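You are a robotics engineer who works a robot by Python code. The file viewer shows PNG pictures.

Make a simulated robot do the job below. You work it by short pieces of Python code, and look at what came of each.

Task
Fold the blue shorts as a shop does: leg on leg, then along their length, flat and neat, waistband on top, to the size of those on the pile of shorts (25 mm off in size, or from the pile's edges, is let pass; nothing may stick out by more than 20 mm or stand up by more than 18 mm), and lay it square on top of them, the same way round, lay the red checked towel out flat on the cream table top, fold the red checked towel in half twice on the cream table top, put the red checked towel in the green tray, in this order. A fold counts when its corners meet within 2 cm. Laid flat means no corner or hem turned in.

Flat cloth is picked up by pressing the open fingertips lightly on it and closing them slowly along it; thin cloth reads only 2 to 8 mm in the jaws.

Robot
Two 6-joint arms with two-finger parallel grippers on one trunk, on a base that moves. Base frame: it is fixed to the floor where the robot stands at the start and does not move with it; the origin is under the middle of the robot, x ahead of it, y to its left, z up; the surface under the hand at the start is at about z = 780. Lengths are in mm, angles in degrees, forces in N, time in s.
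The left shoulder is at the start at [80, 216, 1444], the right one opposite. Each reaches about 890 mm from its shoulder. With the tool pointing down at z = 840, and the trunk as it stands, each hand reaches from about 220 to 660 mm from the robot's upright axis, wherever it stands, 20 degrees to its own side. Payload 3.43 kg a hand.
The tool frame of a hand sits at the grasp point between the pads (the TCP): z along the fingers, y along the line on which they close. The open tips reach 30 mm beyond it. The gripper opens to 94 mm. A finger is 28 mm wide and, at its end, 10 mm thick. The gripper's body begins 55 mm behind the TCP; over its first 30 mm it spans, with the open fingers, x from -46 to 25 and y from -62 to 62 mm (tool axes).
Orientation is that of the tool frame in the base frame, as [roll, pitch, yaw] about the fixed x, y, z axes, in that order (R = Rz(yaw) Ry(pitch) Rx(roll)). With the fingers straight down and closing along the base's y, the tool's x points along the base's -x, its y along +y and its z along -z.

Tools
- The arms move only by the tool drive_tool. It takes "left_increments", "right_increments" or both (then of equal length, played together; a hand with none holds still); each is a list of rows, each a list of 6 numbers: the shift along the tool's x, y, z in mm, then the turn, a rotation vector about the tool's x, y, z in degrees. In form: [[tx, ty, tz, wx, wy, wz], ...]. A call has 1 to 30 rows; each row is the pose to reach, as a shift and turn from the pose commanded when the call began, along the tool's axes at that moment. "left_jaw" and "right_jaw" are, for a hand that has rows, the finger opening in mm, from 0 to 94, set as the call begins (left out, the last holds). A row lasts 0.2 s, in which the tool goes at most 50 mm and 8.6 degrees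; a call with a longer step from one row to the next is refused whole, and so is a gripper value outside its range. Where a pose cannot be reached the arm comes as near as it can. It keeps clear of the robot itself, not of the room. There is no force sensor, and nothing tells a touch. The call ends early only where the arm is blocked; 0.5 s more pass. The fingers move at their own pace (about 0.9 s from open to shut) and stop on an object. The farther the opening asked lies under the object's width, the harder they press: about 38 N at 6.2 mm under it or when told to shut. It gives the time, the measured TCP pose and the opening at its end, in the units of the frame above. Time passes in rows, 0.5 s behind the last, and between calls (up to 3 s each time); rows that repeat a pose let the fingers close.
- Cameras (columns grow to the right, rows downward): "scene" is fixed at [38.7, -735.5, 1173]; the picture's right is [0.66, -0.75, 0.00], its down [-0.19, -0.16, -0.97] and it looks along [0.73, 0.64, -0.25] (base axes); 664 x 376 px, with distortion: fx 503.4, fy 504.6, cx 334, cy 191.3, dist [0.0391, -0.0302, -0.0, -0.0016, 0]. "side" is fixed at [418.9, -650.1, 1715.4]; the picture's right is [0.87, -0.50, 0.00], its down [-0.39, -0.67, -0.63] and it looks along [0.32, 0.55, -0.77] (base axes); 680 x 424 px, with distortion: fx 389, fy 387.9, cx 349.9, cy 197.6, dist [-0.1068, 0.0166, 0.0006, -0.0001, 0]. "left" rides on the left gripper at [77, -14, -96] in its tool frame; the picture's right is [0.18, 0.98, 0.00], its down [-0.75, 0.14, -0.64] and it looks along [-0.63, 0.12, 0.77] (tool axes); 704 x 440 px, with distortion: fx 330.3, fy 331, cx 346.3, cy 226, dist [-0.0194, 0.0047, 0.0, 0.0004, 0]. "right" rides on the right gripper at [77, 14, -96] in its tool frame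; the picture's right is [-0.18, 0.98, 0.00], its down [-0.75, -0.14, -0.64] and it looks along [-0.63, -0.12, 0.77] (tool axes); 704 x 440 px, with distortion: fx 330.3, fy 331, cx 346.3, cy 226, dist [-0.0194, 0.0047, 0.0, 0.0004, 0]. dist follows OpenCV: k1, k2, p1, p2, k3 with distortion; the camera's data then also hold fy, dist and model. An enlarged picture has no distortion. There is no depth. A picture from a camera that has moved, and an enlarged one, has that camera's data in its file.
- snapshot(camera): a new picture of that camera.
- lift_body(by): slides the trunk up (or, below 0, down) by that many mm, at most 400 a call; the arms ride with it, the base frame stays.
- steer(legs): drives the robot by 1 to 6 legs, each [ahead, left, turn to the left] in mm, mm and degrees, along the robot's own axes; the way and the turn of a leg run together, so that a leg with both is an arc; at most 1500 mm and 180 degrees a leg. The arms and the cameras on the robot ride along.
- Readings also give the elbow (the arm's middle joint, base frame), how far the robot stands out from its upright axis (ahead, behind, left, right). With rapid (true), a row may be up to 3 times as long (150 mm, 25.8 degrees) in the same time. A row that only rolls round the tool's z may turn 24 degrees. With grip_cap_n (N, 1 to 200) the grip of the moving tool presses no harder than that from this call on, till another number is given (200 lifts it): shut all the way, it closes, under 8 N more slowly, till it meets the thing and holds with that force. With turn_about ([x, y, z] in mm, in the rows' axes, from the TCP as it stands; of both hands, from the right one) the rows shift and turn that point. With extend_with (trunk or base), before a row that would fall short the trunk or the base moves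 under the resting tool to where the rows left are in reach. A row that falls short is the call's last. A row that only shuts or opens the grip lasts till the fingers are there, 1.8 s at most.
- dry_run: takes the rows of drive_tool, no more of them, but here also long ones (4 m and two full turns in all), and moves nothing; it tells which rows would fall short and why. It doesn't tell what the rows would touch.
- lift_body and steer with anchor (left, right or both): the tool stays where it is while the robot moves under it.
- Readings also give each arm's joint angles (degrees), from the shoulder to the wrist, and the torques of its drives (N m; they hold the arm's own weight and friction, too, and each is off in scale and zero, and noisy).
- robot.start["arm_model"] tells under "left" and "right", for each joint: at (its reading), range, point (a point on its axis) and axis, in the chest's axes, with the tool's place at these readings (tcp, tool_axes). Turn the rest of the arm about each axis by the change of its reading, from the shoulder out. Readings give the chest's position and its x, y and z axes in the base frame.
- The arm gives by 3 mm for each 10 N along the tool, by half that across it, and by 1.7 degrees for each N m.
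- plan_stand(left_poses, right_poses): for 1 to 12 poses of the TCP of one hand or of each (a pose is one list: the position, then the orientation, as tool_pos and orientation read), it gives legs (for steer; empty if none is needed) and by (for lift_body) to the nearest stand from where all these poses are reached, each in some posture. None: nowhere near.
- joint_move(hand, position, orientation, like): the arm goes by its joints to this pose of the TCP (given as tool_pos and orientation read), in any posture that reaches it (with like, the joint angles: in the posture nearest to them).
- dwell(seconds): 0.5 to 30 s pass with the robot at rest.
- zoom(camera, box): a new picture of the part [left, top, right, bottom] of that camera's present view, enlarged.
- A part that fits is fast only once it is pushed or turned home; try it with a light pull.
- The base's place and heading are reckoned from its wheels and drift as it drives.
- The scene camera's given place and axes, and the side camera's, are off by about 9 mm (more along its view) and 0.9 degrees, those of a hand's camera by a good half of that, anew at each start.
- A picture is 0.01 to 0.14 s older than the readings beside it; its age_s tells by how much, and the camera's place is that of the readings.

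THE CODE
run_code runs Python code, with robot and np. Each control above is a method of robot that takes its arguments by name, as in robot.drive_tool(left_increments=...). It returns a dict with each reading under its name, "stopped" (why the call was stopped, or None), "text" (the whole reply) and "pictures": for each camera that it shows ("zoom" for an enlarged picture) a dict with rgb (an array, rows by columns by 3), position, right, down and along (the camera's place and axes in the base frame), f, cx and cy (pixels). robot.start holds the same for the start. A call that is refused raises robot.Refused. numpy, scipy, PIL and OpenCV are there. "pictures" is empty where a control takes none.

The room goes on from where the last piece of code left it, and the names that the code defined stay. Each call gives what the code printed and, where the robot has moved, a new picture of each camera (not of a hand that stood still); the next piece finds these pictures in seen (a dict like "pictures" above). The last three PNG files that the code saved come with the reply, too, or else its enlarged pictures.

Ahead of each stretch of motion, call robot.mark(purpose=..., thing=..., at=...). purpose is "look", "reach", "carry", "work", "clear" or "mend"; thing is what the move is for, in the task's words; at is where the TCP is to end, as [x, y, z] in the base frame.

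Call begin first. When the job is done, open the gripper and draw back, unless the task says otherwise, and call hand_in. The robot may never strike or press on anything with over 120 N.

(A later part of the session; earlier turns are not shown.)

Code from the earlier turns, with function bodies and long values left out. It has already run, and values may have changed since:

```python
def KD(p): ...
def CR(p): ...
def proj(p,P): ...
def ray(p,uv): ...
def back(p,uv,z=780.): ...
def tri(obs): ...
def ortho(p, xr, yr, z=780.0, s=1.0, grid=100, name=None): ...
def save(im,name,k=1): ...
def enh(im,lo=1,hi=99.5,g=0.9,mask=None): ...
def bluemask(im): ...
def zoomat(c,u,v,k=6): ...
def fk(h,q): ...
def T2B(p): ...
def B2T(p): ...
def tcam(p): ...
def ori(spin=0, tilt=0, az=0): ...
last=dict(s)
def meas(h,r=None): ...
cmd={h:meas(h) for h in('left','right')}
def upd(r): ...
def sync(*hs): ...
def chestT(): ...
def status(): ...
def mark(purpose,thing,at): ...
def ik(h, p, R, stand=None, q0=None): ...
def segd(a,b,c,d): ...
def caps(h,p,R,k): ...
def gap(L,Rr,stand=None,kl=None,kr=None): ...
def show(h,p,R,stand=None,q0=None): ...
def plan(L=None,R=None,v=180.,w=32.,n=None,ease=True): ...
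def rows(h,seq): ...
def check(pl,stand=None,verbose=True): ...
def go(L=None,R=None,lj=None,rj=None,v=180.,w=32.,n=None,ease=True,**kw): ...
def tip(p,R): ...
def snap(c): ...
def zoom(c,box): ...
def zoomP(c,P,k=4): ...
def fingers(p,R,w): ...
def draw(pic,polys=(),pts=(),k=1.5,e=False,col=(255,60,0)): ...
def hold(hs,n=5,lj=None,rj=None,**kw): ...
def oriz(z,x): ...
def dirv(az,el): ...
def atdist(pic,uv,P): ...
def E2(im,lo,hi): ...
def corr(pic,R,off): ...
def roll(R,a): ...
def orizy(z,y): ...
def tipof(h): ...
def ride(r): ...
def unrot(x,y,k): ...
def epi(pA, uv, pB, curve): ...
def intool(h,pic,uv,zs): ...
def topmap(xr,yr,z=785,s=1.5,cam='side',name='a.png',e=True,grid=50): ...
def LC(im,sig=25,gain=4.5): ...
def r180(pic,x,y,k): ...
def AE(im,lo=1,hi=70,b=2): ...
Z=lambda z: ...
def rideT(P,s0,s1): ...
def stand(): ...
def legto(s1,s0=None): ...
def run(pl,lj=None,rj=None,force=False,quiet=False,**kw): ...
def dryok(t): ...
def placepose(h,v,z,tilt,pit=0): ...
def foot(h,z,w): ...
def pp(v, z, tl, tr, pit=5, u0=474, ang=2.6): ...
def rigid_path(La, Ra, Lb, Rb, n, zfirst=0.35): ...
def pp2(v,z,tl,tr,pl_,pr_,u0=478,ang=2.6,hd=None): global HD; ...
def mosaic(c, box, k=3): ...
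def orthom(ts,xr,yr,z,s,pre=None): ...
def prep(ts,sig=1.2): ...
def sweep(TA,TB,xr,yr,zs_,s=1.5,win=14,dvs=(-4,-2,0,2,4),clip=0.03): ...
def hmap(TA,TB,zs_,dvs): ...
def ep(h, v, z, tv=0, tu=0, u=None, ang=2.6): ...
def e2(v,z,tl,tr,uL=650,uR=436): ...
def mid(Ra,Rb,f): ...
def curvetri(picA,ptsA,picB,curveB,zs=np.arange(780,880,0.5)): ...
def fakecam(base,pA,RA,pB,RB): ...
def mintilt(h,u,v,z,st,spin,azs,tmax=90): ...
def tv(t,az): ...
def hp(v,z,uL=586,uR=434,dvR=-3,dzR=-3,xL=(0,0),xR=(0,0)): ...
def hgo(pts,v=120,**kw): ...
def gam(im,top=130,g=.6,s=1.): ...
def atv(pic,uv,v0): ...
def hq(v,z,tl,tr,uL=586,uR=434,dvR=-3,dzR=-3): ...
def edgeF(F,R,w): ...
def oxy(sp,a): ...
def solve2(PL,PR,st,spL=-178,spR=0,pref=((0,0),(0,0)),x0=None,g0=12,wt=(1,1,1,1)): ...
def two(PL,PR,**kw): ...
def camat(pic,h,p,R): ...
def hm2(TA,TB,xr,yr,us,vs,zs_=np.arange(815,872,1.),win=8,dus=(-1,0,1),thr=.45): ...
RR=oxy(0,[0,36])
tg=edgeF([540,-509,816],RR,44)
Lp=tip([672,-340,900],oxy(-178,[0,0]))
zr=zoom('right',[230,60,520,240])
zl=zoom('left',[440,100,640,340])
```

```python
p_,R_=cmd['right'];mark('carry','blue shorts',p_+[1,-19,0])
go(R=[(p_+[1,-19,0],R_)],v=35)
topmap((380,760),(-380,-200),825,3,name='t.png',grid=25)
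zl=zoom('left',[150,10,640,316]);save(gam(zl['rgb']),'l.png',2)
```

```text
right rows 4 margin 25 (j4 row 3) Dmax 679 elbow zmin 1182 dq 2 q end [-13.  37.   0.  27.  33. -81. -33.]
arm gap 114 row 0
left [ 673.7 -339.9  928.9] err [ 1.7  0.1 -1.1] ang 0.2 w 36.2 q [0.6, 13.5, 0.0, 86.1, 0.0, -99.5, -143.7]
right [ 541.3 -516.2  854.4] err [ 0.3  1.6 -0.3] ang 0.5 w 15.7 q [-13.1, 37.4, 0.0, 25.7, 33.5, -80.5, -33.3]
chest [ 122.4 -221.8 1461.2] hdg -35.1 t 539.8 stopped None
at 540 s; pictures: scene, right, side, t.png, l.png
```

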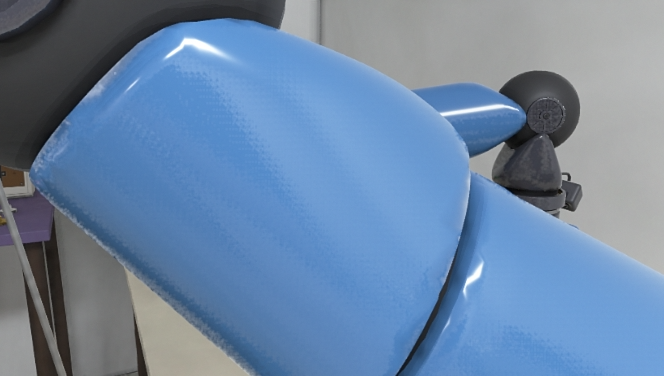

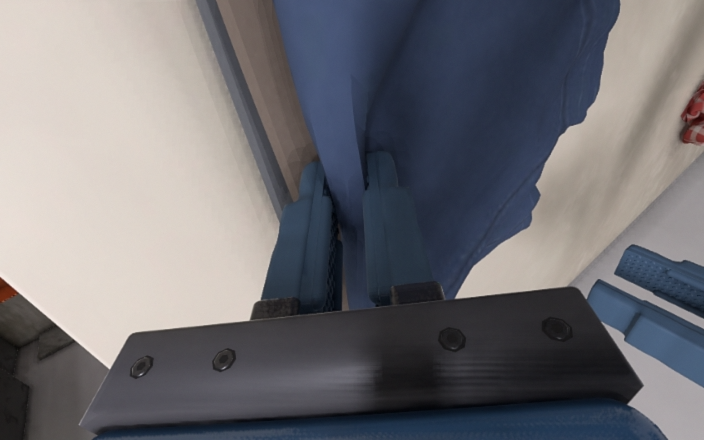

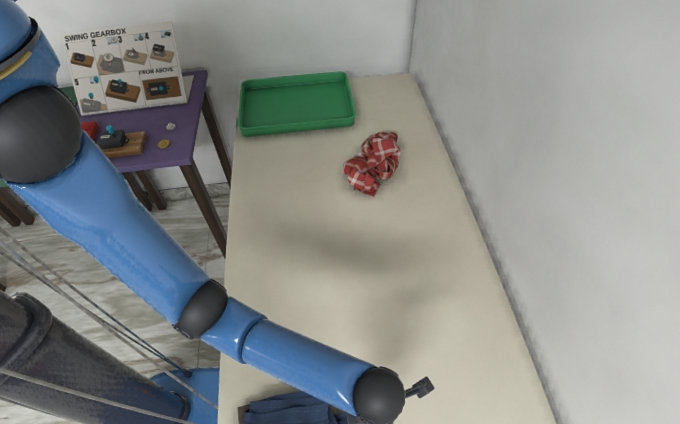

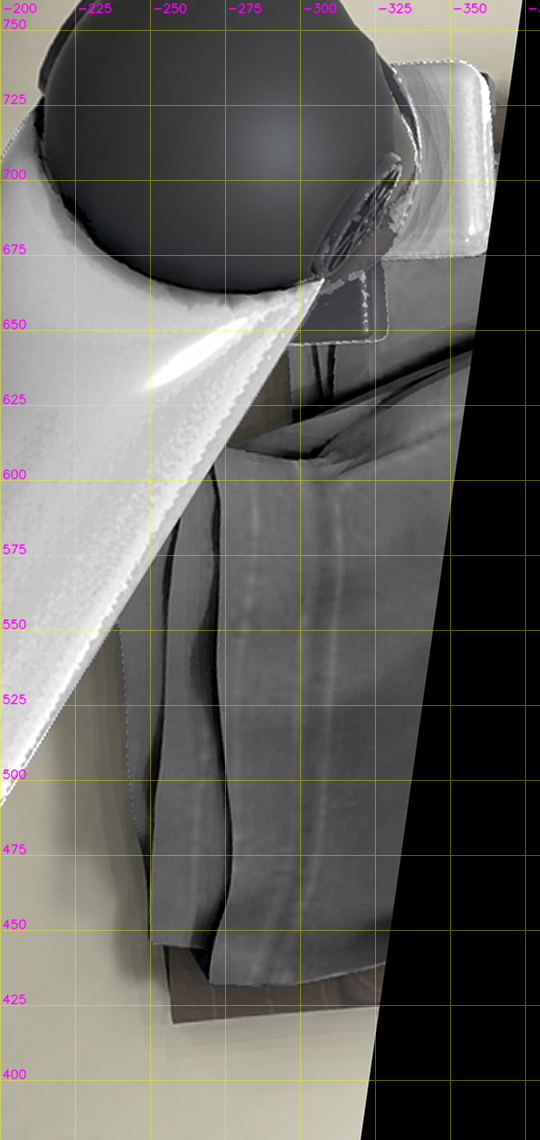

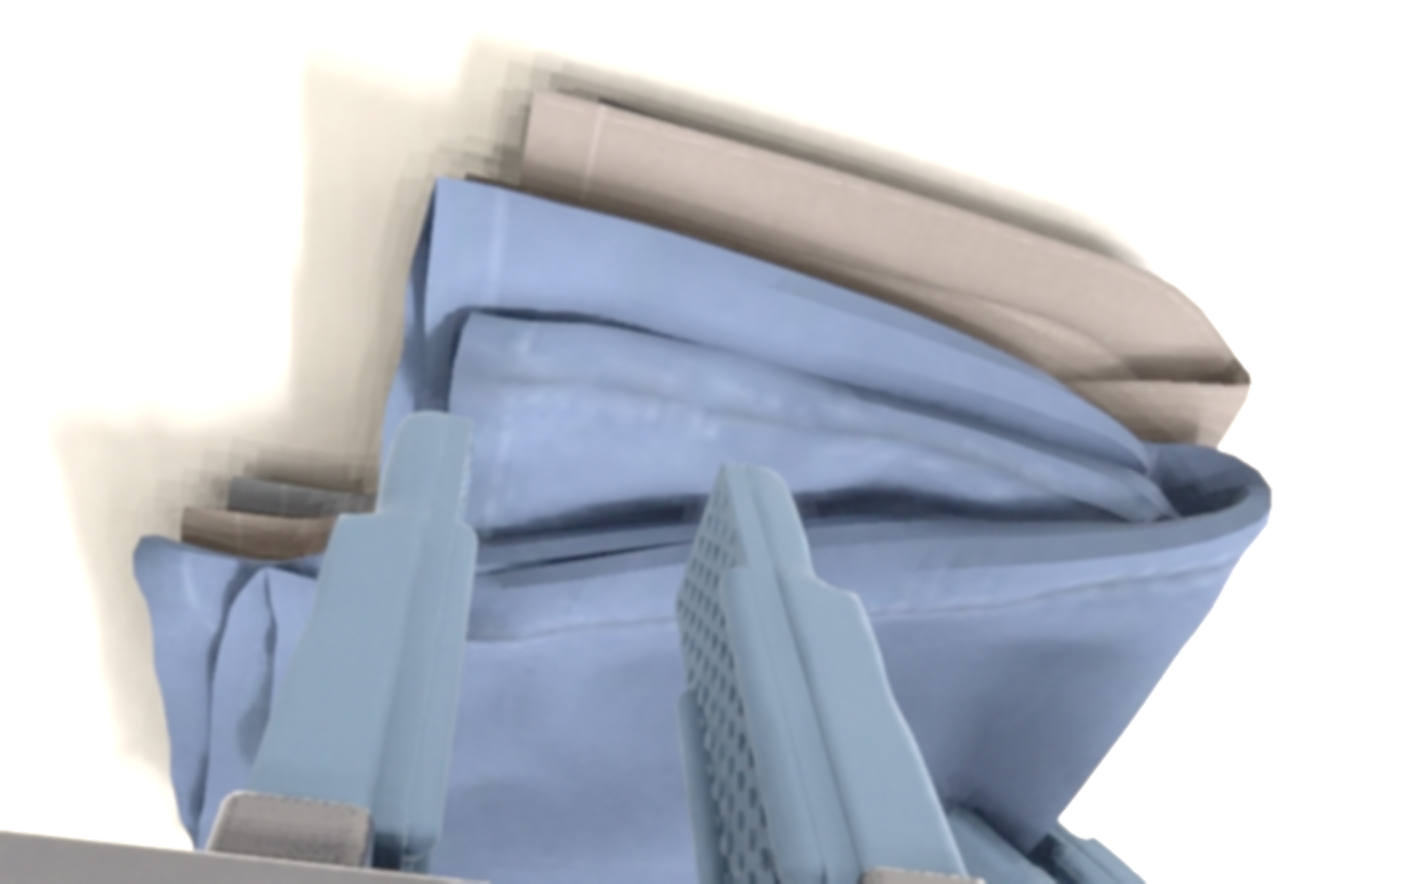

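```python
for nm,x,z in(('A hem',(437,178),816),('B hem',(472,312),823),('B edge',(640,328),823),('B edge',(830,395),823),('A edge',(660,225),816),('pile hem',(467,175),811),('pile low',(532,93),790),('top edge',(480,540),832),('top edge',(650,520),832),('B band',(140,540),818),('pile band',(183,510),811),('A band',(268,568),828),('pile fold',(1248,380),808),('A fold',(1270,490),828)):
    print(nm,np.round(back(zl,np.array(x)/2,z)[:2]))
```

```text
A hem [ 690. -312.]
B hem [ 666. -323.]
B edge [ 671. -360.]
B edge [ 665. -408.]
A edge [ 691. -360.]
pile hem [ 691. -318.]
pile low [ 705. -328.]
top edge [ 613. -334.]
top edge [ 628. -374.]
B band [ 583. -245.]
pile band [ 591. -255.]
A band [ 589. -281.]
pile fold [ 684. -515.]
A fold [ 666. -522.]
at 540 s; pictures: none, as the robot has not moved
```

```python
RL=oxy(-178,[0,-4])
mark('mend','blue shorts',tip([660,-328,822],RL)[0])
go(L=[tip([662,-330,860],RL),tip([659,-329,832],RL)],lj=30,v=90)
zl=zoom('left',[220,60,520,248]);save(gam(zl['rgb']),'l.png',1.8)
```

```text
left rows 5 margin 17 (j6 row 0) Dmax 571 elbow zmin 1110 dq 4 q end [   3.    9.    0.   80.    3.  -87. -146.]
arm gap 121 row 4
left [ 661.7 -328.2  861.5] err [ 2.7 -1.3 -0.4] ang 0.3 w 30.2 q [2.6, 9.6, 0.0, 79.0, 3.3, -86.3, -145.8]
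right [ 541.2 -516.2  854.3] err [ 0.2  1.7 -0.4] ang 0.5 w 15.8 q [-13.1, 37.3, 0.0, 25.8, 33.5, -80.6, -33.2]
chest [ 122.3 -221.9 1461.2] hdg -35.1 t 541.1 stopped None
at 541 s; pictures: scene, left, side, l.png
```

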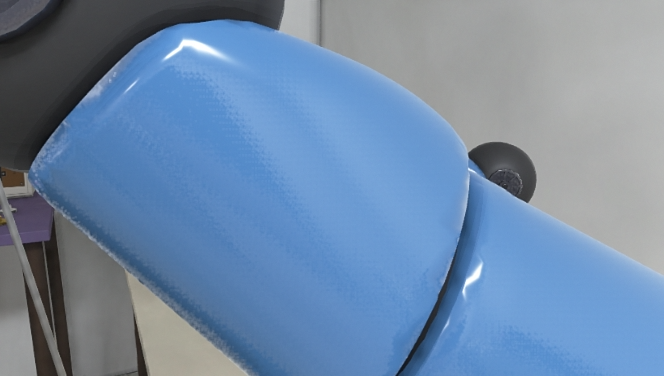

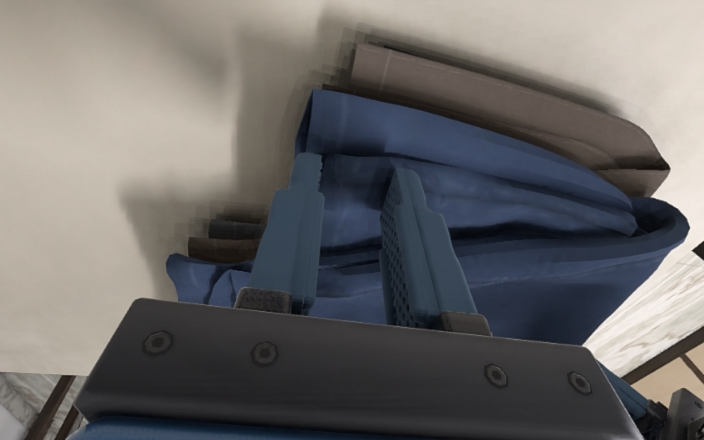

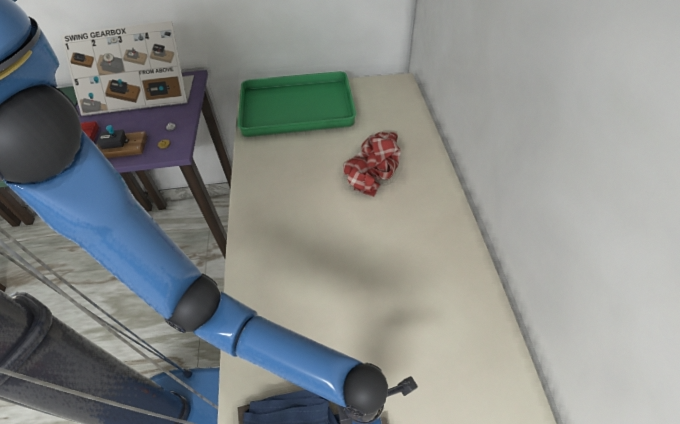

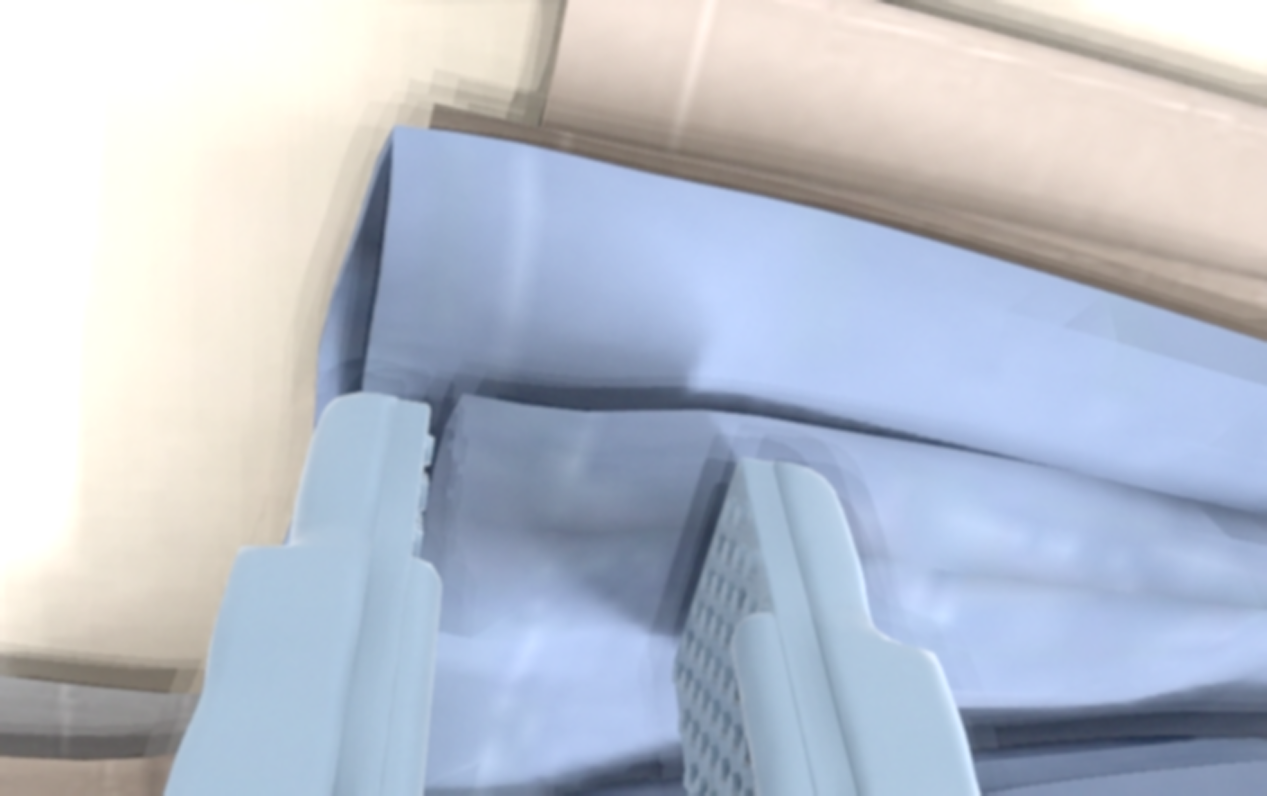

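```python
go(L=[tip([656,-326,821],RL)],v=50,quiet=True)
hold(['left'],4,lj=0,grip_cap_n=8);status()
zl=zoom('left',[220,60,520,248]);save(gam(zl['rgb']),'l0.png',1.5)
go(L=[tip([673,-323,826],RL)],v=35)
zl=zoom('left',[150,10,704,316]);save(gam(zl['rgb']),'l.png',1.9)
```

```text
left [ 657.7 -325.   851.1] err [ 1.7 -1.1  0.2] ang 0.3 w 2.1 q [2.8, 9.2, 0.0, 77.5, 3.4, -84.5, -146.1]
right [ 541.1 -516.2  854.4] err [ 0.1  1.6 -0.3] ang 0.5 w 15.8 q [-13.1, 37.4, 0.0, 25.7, 33.5, -80.6, -33.3]
chest [ 122.1 -221.8 1461.2] hdg -35.1 t 545.0 stopped None
left rows 4 margin 25 (j7 row 3) Dmax 581 elbow zmin 1110 dq 1 q end [   4.   11.    0.   76.    3.  -85. -147.]
arm gap 124 row 0
left [ 674.5 -322.7  855. ] err [ 1.5 -1.8 -0.9] ang 0.4 w 2.1 q [4.3, 11.3, 0.0, 75.5, 3.6, -84.8, -147.7]
right [ 541.2 -516.3  854.5] err [ 0.2  1.5 -0.2] ang 0.4 w 15.8 q [-13.1, 37.3, 0.0, 25.8, 33.5, -80.5, -33.2]
chest [ 122.1 -222.  1461.2] hdg -35.1 t 546.1 stopped None
at 546 s; pictures: scene, left, side, l0.png, l.png
```

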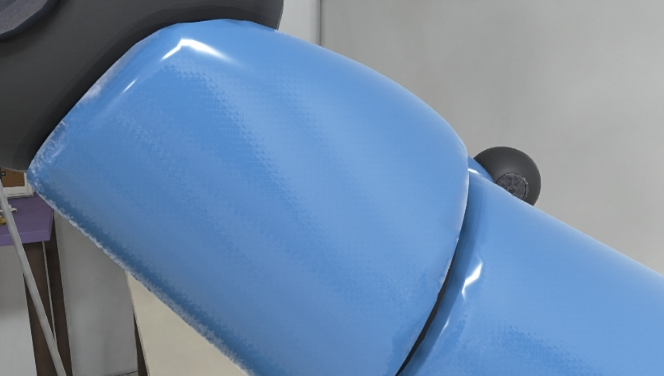

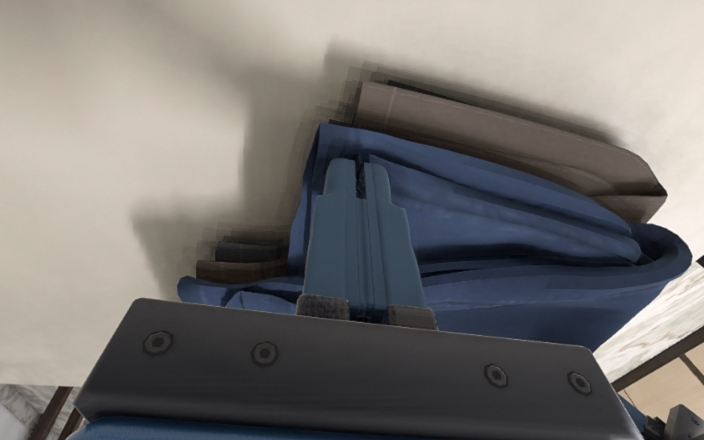

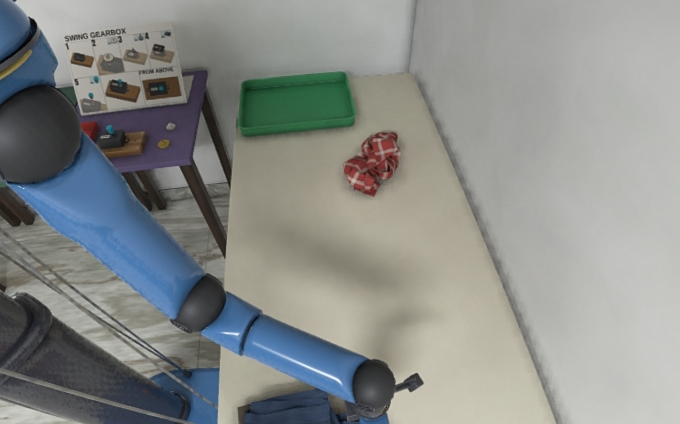

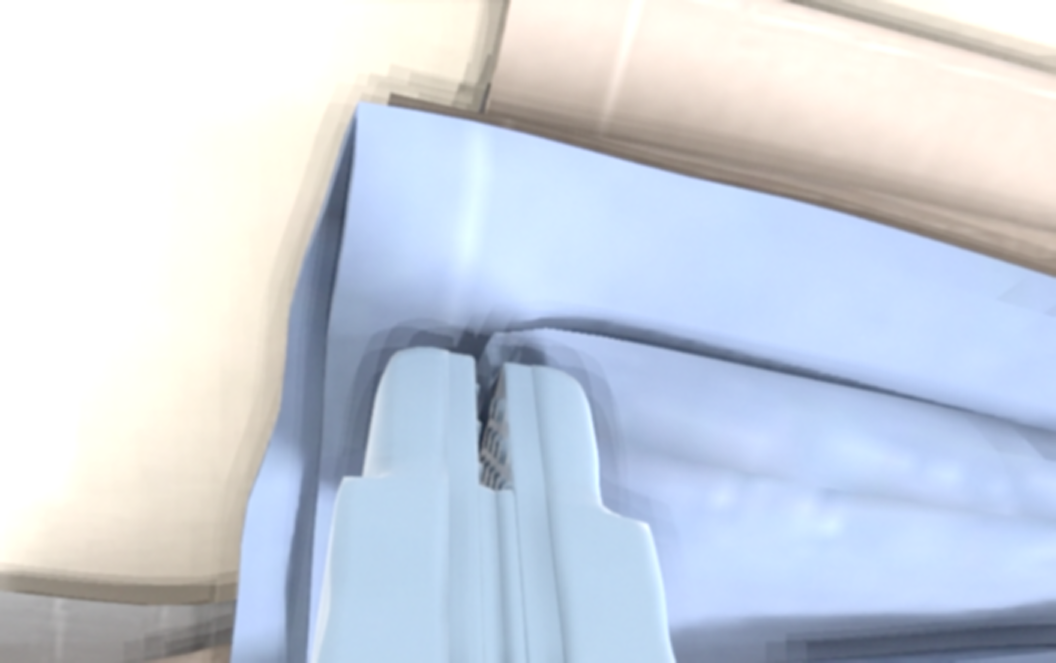

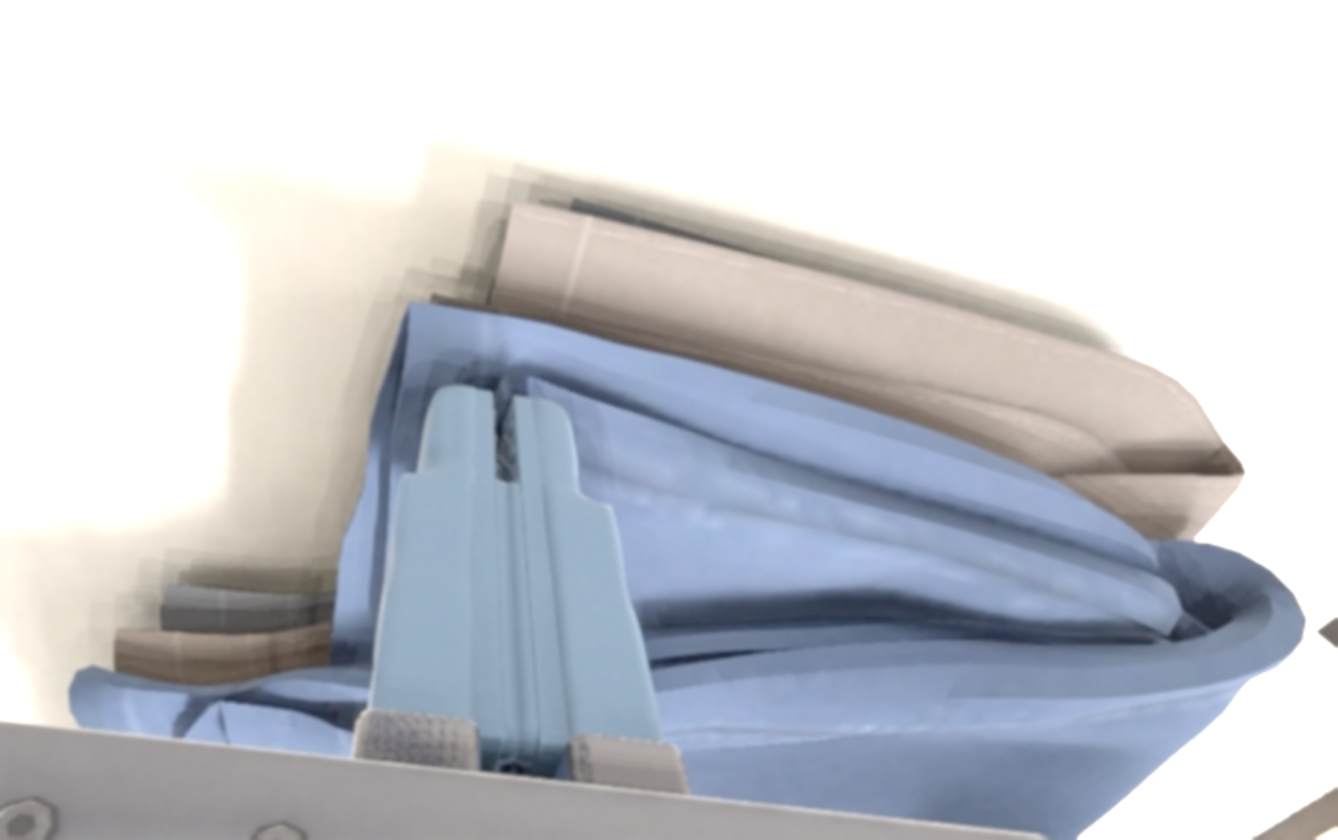

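```python
go(L=[tip([676,-310,826],RL)],v=35)
zl=zoom('left',[150,10,704,316]);save(gam(zl['rgb']),'l0.png',1.5)
mark('clear','blue shorts',[680,-300,905])
go(L=[tip([677,-308,832],RL),tip([680,-300,872],RL)],lj=20,v=50,grip_cap_n=200)
zl=zoom('left',[150,10,704,316]);save(gam(zl['rgb']),'l.png',1.9)
```

```text
left rows 3 margin 23 (j7 row 2) Dmax 580 elbow zmin 1111 dq 1 q end [   6.   10.    0.   77.    4.  -86. -149.]
arm gap 138 row 0
left [ 676.8 -309.2  855.1] err [ 0.8 -1.3 -0.8] ang 0.5 w 2.3 q [6.2, 10.5, 0.0, 76.6, 3.8, -85.1, -149.6]
right [ 541.5 -515.8  854.4] err [ 0.5  2.  -0.3] ang 0.4 w 15.8 q [-13.2, 37.4, 0.0, 25.7, 33.6, -80.5, -33.3]
chest [ 122.1 -222.  1461.2] hdg -35.1 t 547.2 stopped None
left rows 6 margin 21 (j6 row 5) Dmax 575 elbow zmin 1110 dq 2 q end [   8.    9.    0.   87.    4.  -94. -150.]
arm gap 148 row 0
left [ 682.6 -297.4  901.8] err [ 2.6  0.5 -0.1] ang 0.2 w 20.3 q [7.6, 9.6, 0.0, 86.3, 3.7, -93.9, -150.2]
right [ 541.3 -516.2  854.4] err [ 0.3  1.6 -0.3] ang 0.4 w 15.8 q [-13.1, 37.4, 0.0, 25.8, 33.5, -80.6, -33.2]
chest [ 122.4 -221.8 1461.2] hdg -35.1 t 548.6 stopped None
at 549 s; pictures: scene, left, side, l0.png, l.png
```

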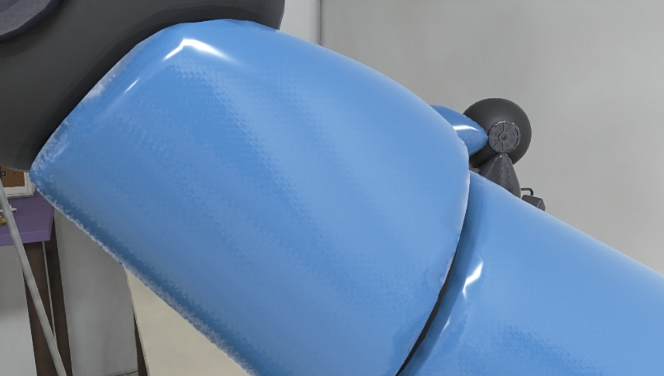

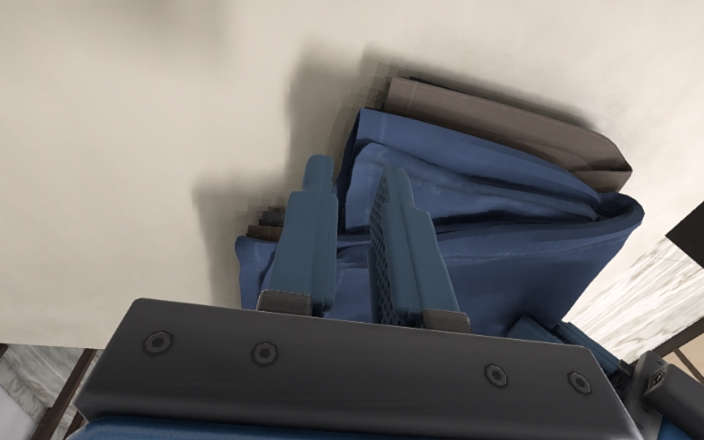

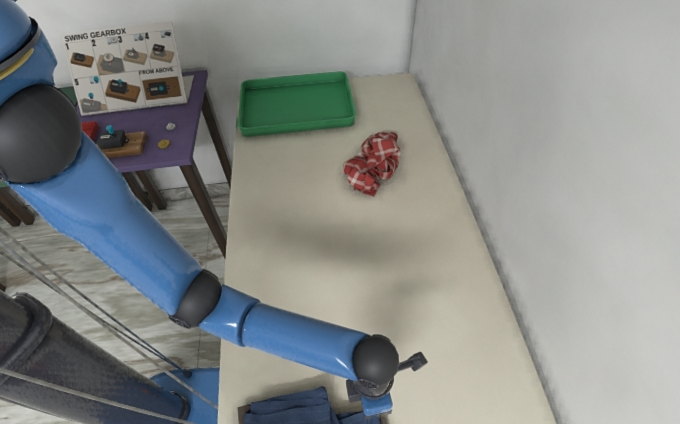

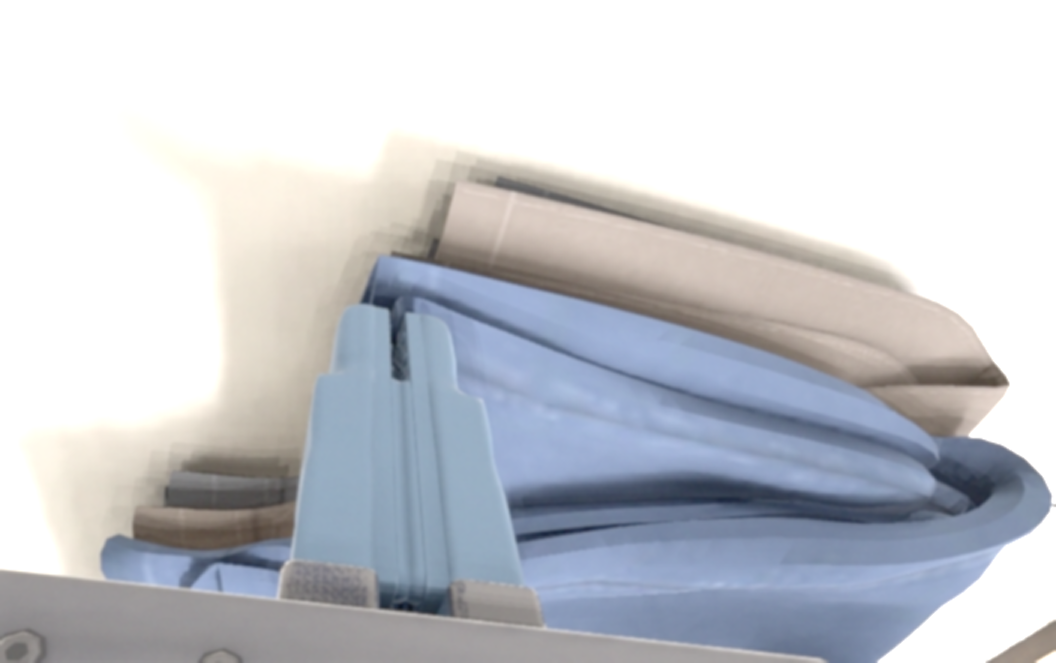

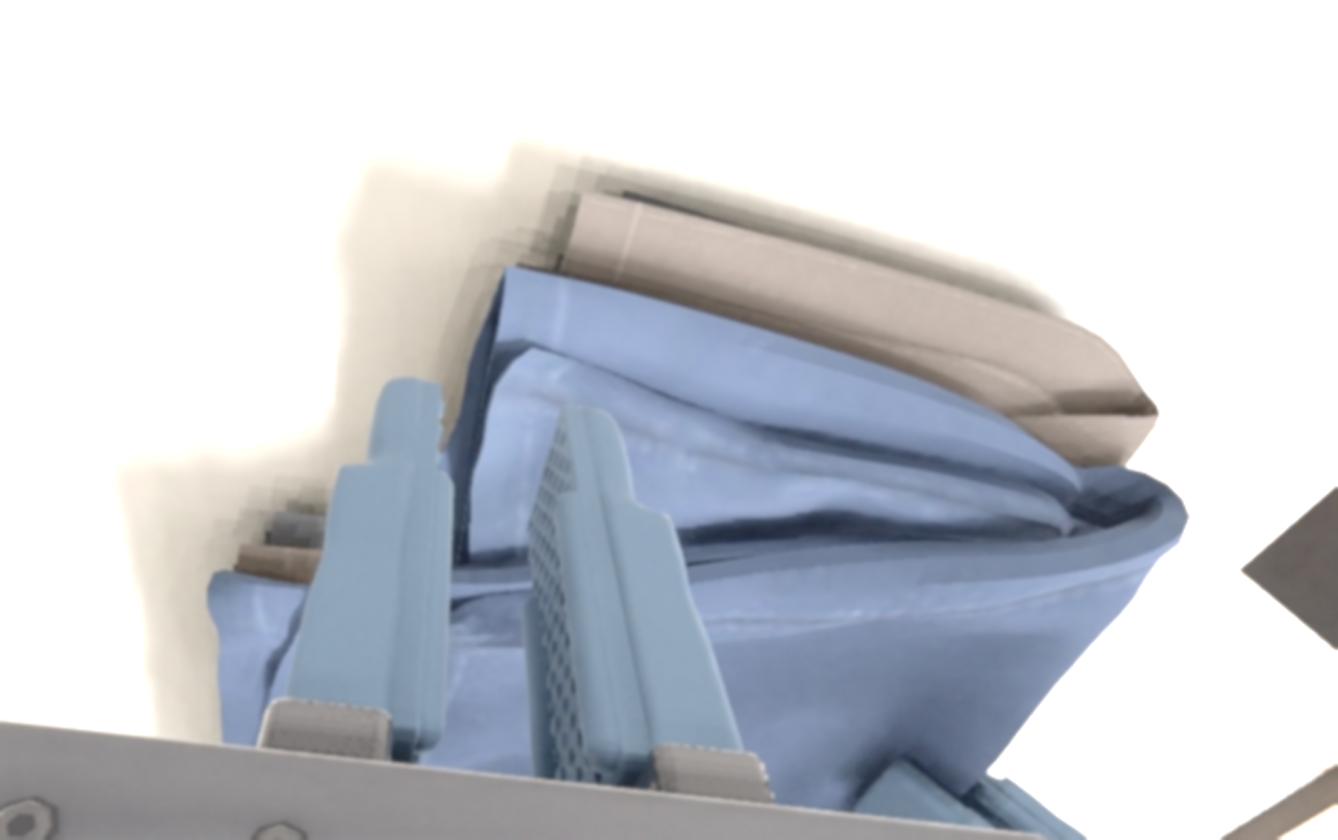

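```python
mark('clear','blue shorts',[460,-545,915])
hold(['right'],1,rj=34,grip_cap_n=200)
p_,R_=cmd['right']
go(R=[(p_+[0,-22,12],R_),tip([500,-548,865],oxy(0,[0,22])),tip([445,-540,892],oxy(0,[2,0]))],v=110,w=35)
TB1=prep(mosaic('right',[380,0,704,200],k=4))
pr_=snap('right');save(gam(pr_['rgb']),'r.png',2)
zl=zoom('left',[150,10,704,340]);save(gam(zl['rgb']),'l.png',1.9)
```

```text
right rows 8 margin 16 (j6 row 7) Dmax 678 elbow zmin 1103 dq 17 q end [-21.   5.   0.  96.   1. -99. -14.]
arm gap 169 row 0
left [ 682.3 -297.6  901.6] err [ 2.3  0.3 -0.3] ang 0.2 w 20.3 q [7.6, 9.6, 0.0, 86.2, 3.7, -93.8, -150.2]
right [ 443.7 -539.2  921.4] err [-0.2  0.8 -0.6] ang 0.4 w 33.7 q [-20.7, 4.5, 0.0, 96.2, 0.7, -98.8, -14.6]
chest [ 121.9 -221.9 1461.2] hdg -35.1 t 551.6 stopped None
at 552 s; pictures: scene, right, side, r.png, l.png
```

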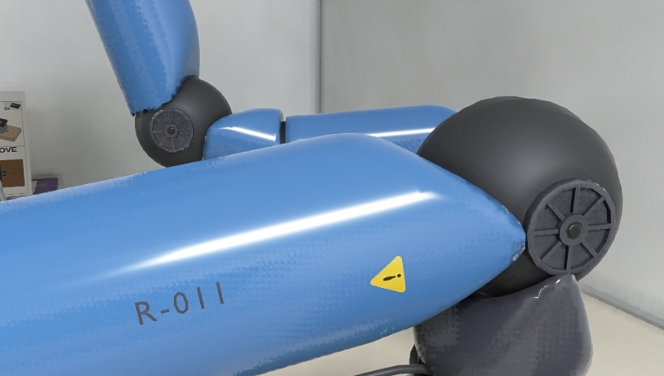

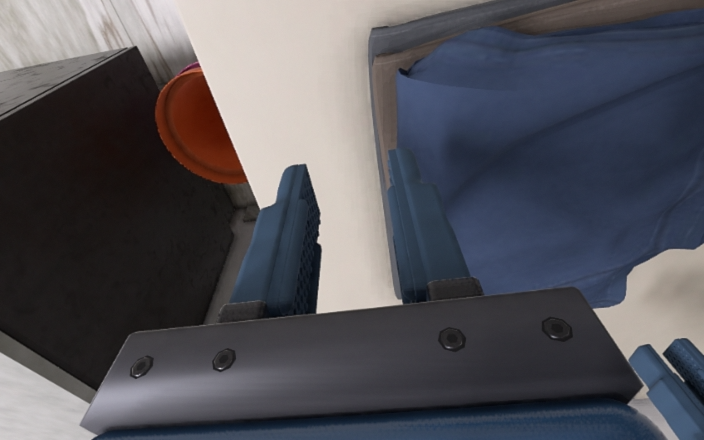

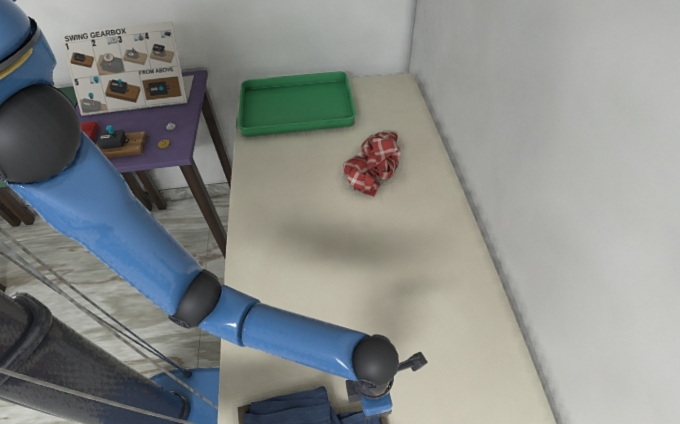

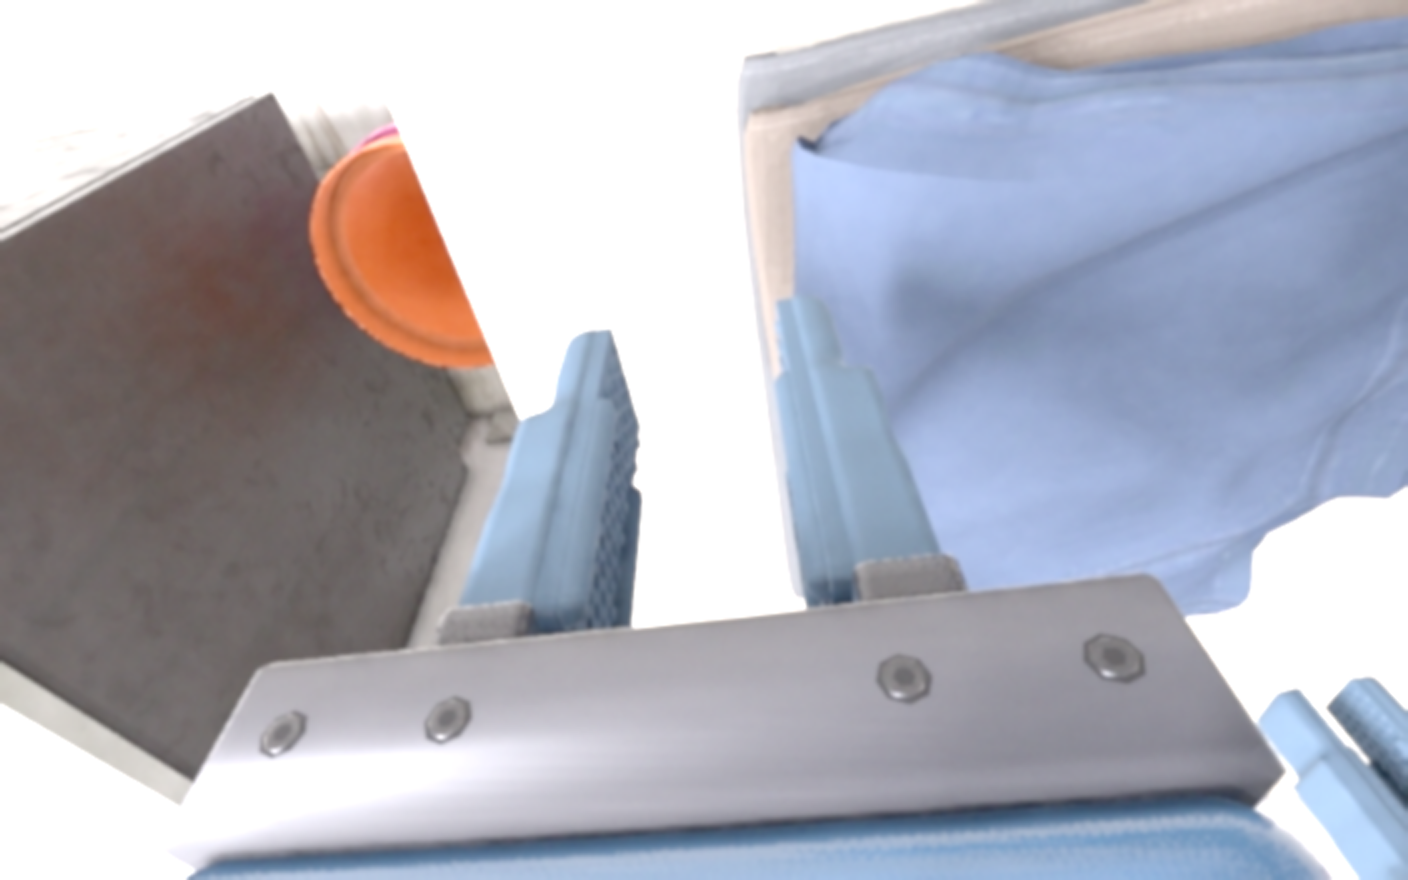

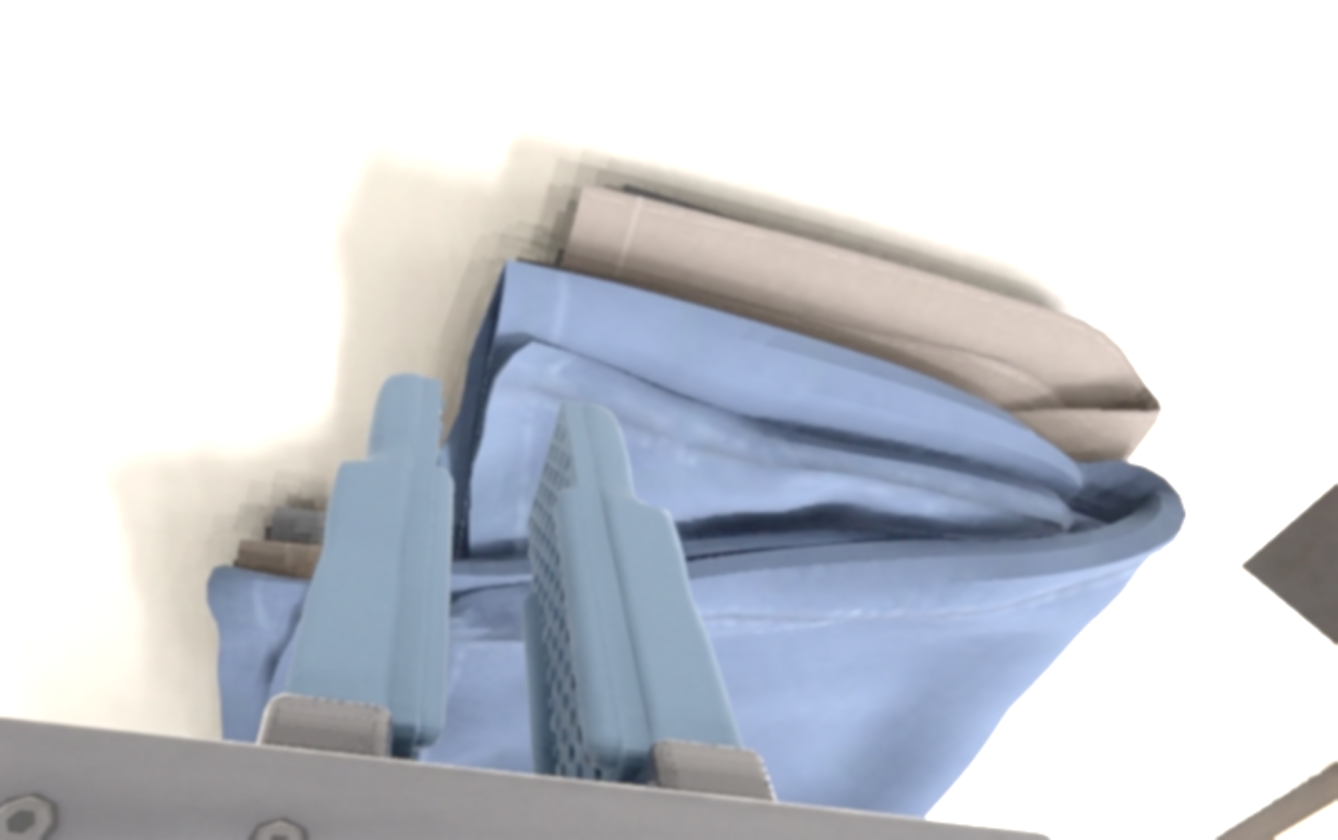

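```python
RL=oxy(-178,[0,-3])
mark('work','blue shorts',tip([572,-278,822],RL)[0])
go(L=[tip([600,-299,868],RL),tip([572,-298,845],RL),tip([572,-298,821.5],RL)],R=[tip([445,-510,893],oxy(0,[2,0])),tip([445,-485,893],oxy(0,[2,0])),tip([445,-480,893],oxy(0,[2,0]))],lj=0,rj=20,v=110)
go(L=[tip([572,-279,821.5],RL)],v=35)
topmap((380,760),(-380,-200),825,3,name='t.png',grid=25)
zl=zoom('left',[150,10,704,340]);save(gam(zl['rgb']),'l.png',1.9)
```

```text
left rows 8 margin 19 (j6 row 3) Dmax 539 elbow zmin 1097 dq 4 q end [  -2.   -5.    0.   94.    2.  -87. -141.]
right rows 8 margin 16 (j6 row 7) Dmax 510 elbow zmin 1102 dq 2 q end [-30.   3.   0.  98.   0. -99.  -5.]
arm gap 95 row 5
left [ 575.  -297.9  849.7] err [ 3.  -1.5 -1.8] ang 0.3 w 0.3 q [-1.6, -4.3, 0.0, 93.3, 2.2, -87.0, -141.4]
right [ 443.4 -480.   922.6] err [-0.6  0.  -0.4] ang 0.4 w 19.5 q [-29.5, 3.0, 0.0, 98.2, 0.4, -99.3, -5.9]
chest [ 121.1 -221.9 1462.2] hdg -35.1 t 553.6 stopped None
left rows 4 margin 28 (j6 row 3) Dmax 520 elbow zmin 1098 dq 1 q end [   1.   -6.    0.   95.    2.  -87. -144.]
arm gap 102 row 0
left [ 573.7 -277.4  850.3] err [ 1.7  0.  -1.2] ang 0.3 w 0.3 q [1.2, -6.2, 0.0, 95.2, 2.4, -87.1, -144.3]
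right [ 443.6 -480.3  922.5] err [-0.3 -0.3 -0.5] ang 0.4 w 19.5 q [-29.5, 3.1, 0.0, 98.2, 0.4, -99.3, -5.9]
chest [ 121.4 -222.1 1462.2] hdg -35.1 t 554.6 stopped None
at 555 s; pictures: scene, right, left, side, t.png, l.png
```

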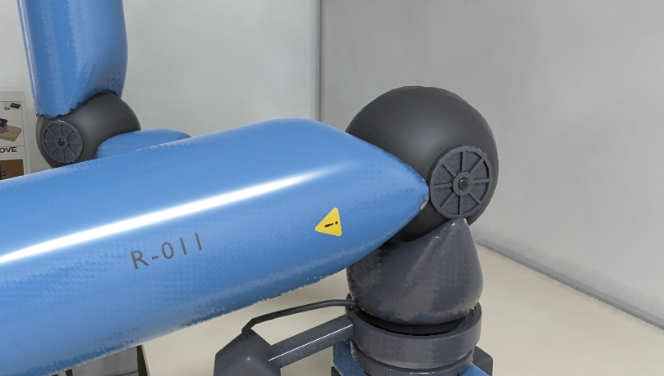

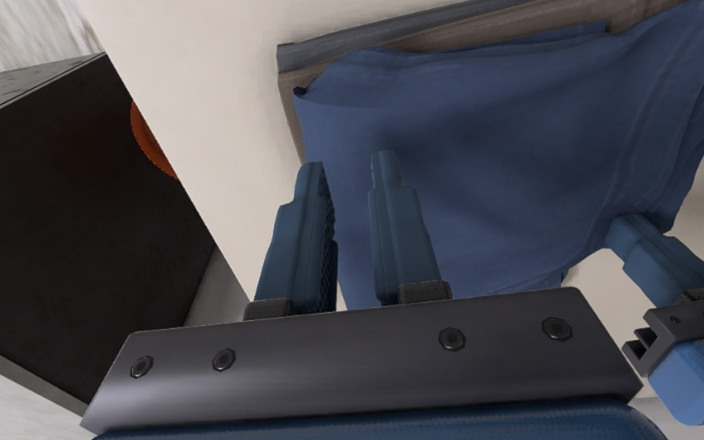

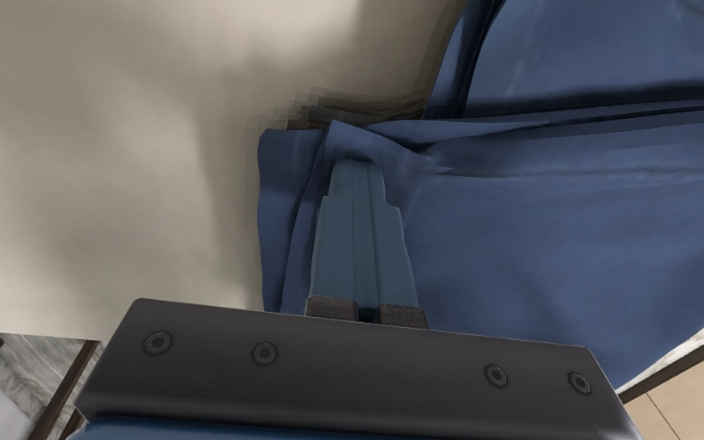

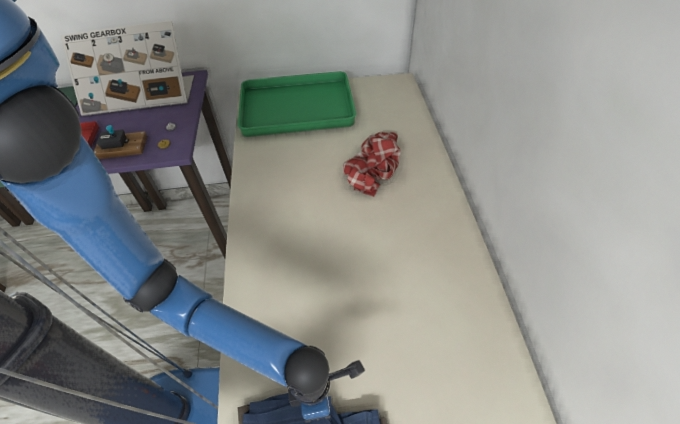

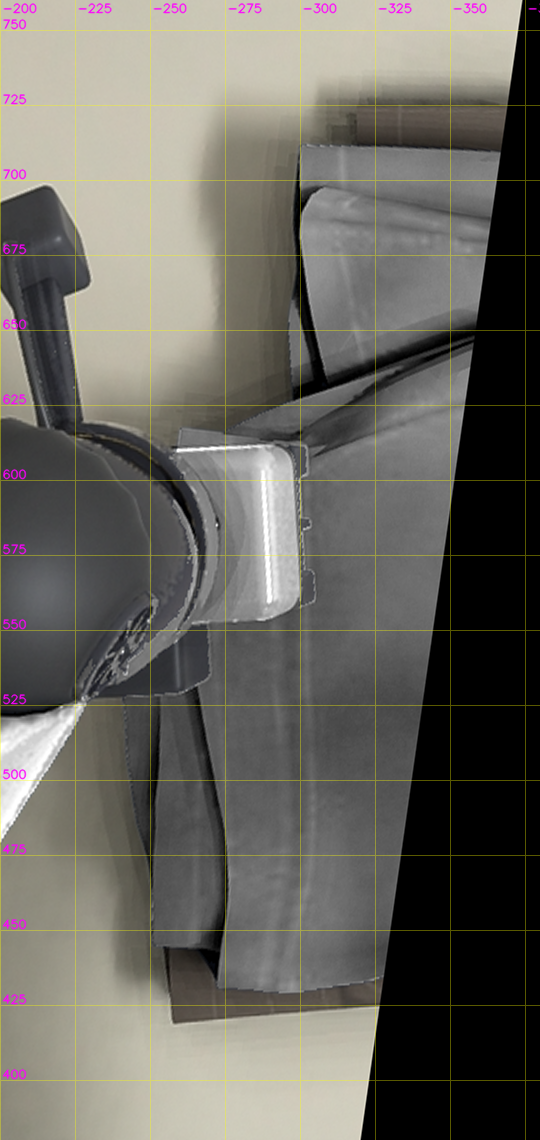

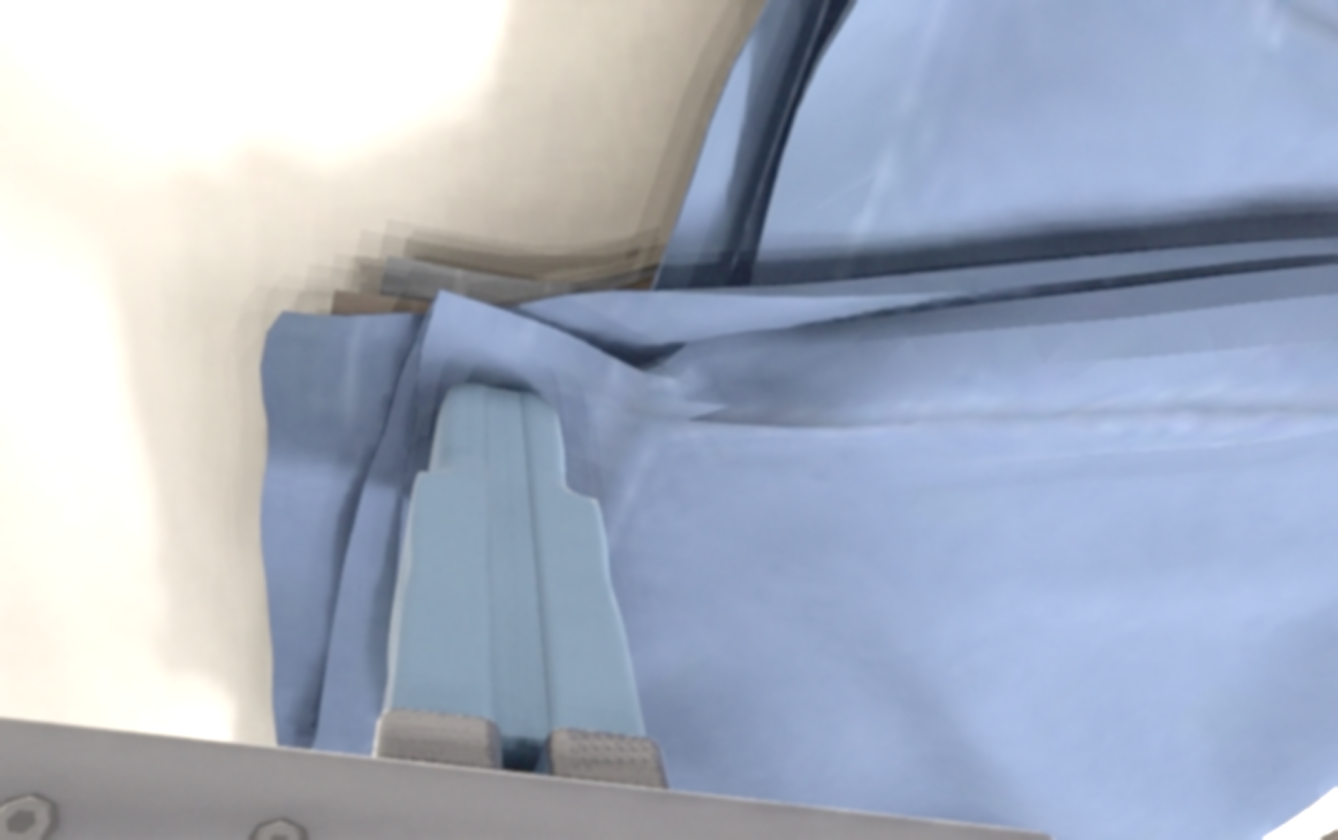

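```python
go(L=[tip([571,-276,820],RL),tip([571,-267,820],RL),tip([572,-265,835],RL),tip([580,-250,890],RL)],v=60,quiet=True)
TB0=prep(mosaic('right',[280,10,704,200],k=4))
hm2(TB0,TB1,(395,540),(-530,-300),range(510,409,-10),range(-350,-511,-20),dus=(-3,-1.5,0,1.5,3) and (-3,-2,-1,0,1,2,3),zs_=np.arange(820,875,1.),win=8)
topmap((380,760),(-380,-200),825,3,name='t.png',grid=25)
zl=zoom('left',[150,0,704,330]);save(gam(zl['rgb']),'l.png',1.9)
```

```text
[0.115, 0.131, 0.148, 0.155, 0.157, 0.155, 0.152]
       -350    -370    -390    -410    -430    -450    -470    -490    -510
510       .       .       .       .       .       .       .       .       .
500       .       .       .       .       .       .       . 835(47)       .
490       .       .       .       . 820(53)       .       . 836(46)       .
480       .       .       .       .       .       .       . 863(45)       .
470       .       .       .       .       .       .       . 862(51)       .
460       .       .       .       .       .       .       . 862(73)       .
450       .       .       .       .       .       . 820(79) 820(60)       .
440       .       .       .       .       . 848(54) 827(85) 827(83) 831(71)
430       .       . 822(55)       .       .       . 849(82) 844(89)       .
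420       .       .       . 850(59)       .       . 836(85) 832(62)       .
410       .       .       .       .       .       . 832(92)       .       .
at 557 s; pictures: scene, left, side, t.png, l.png
```

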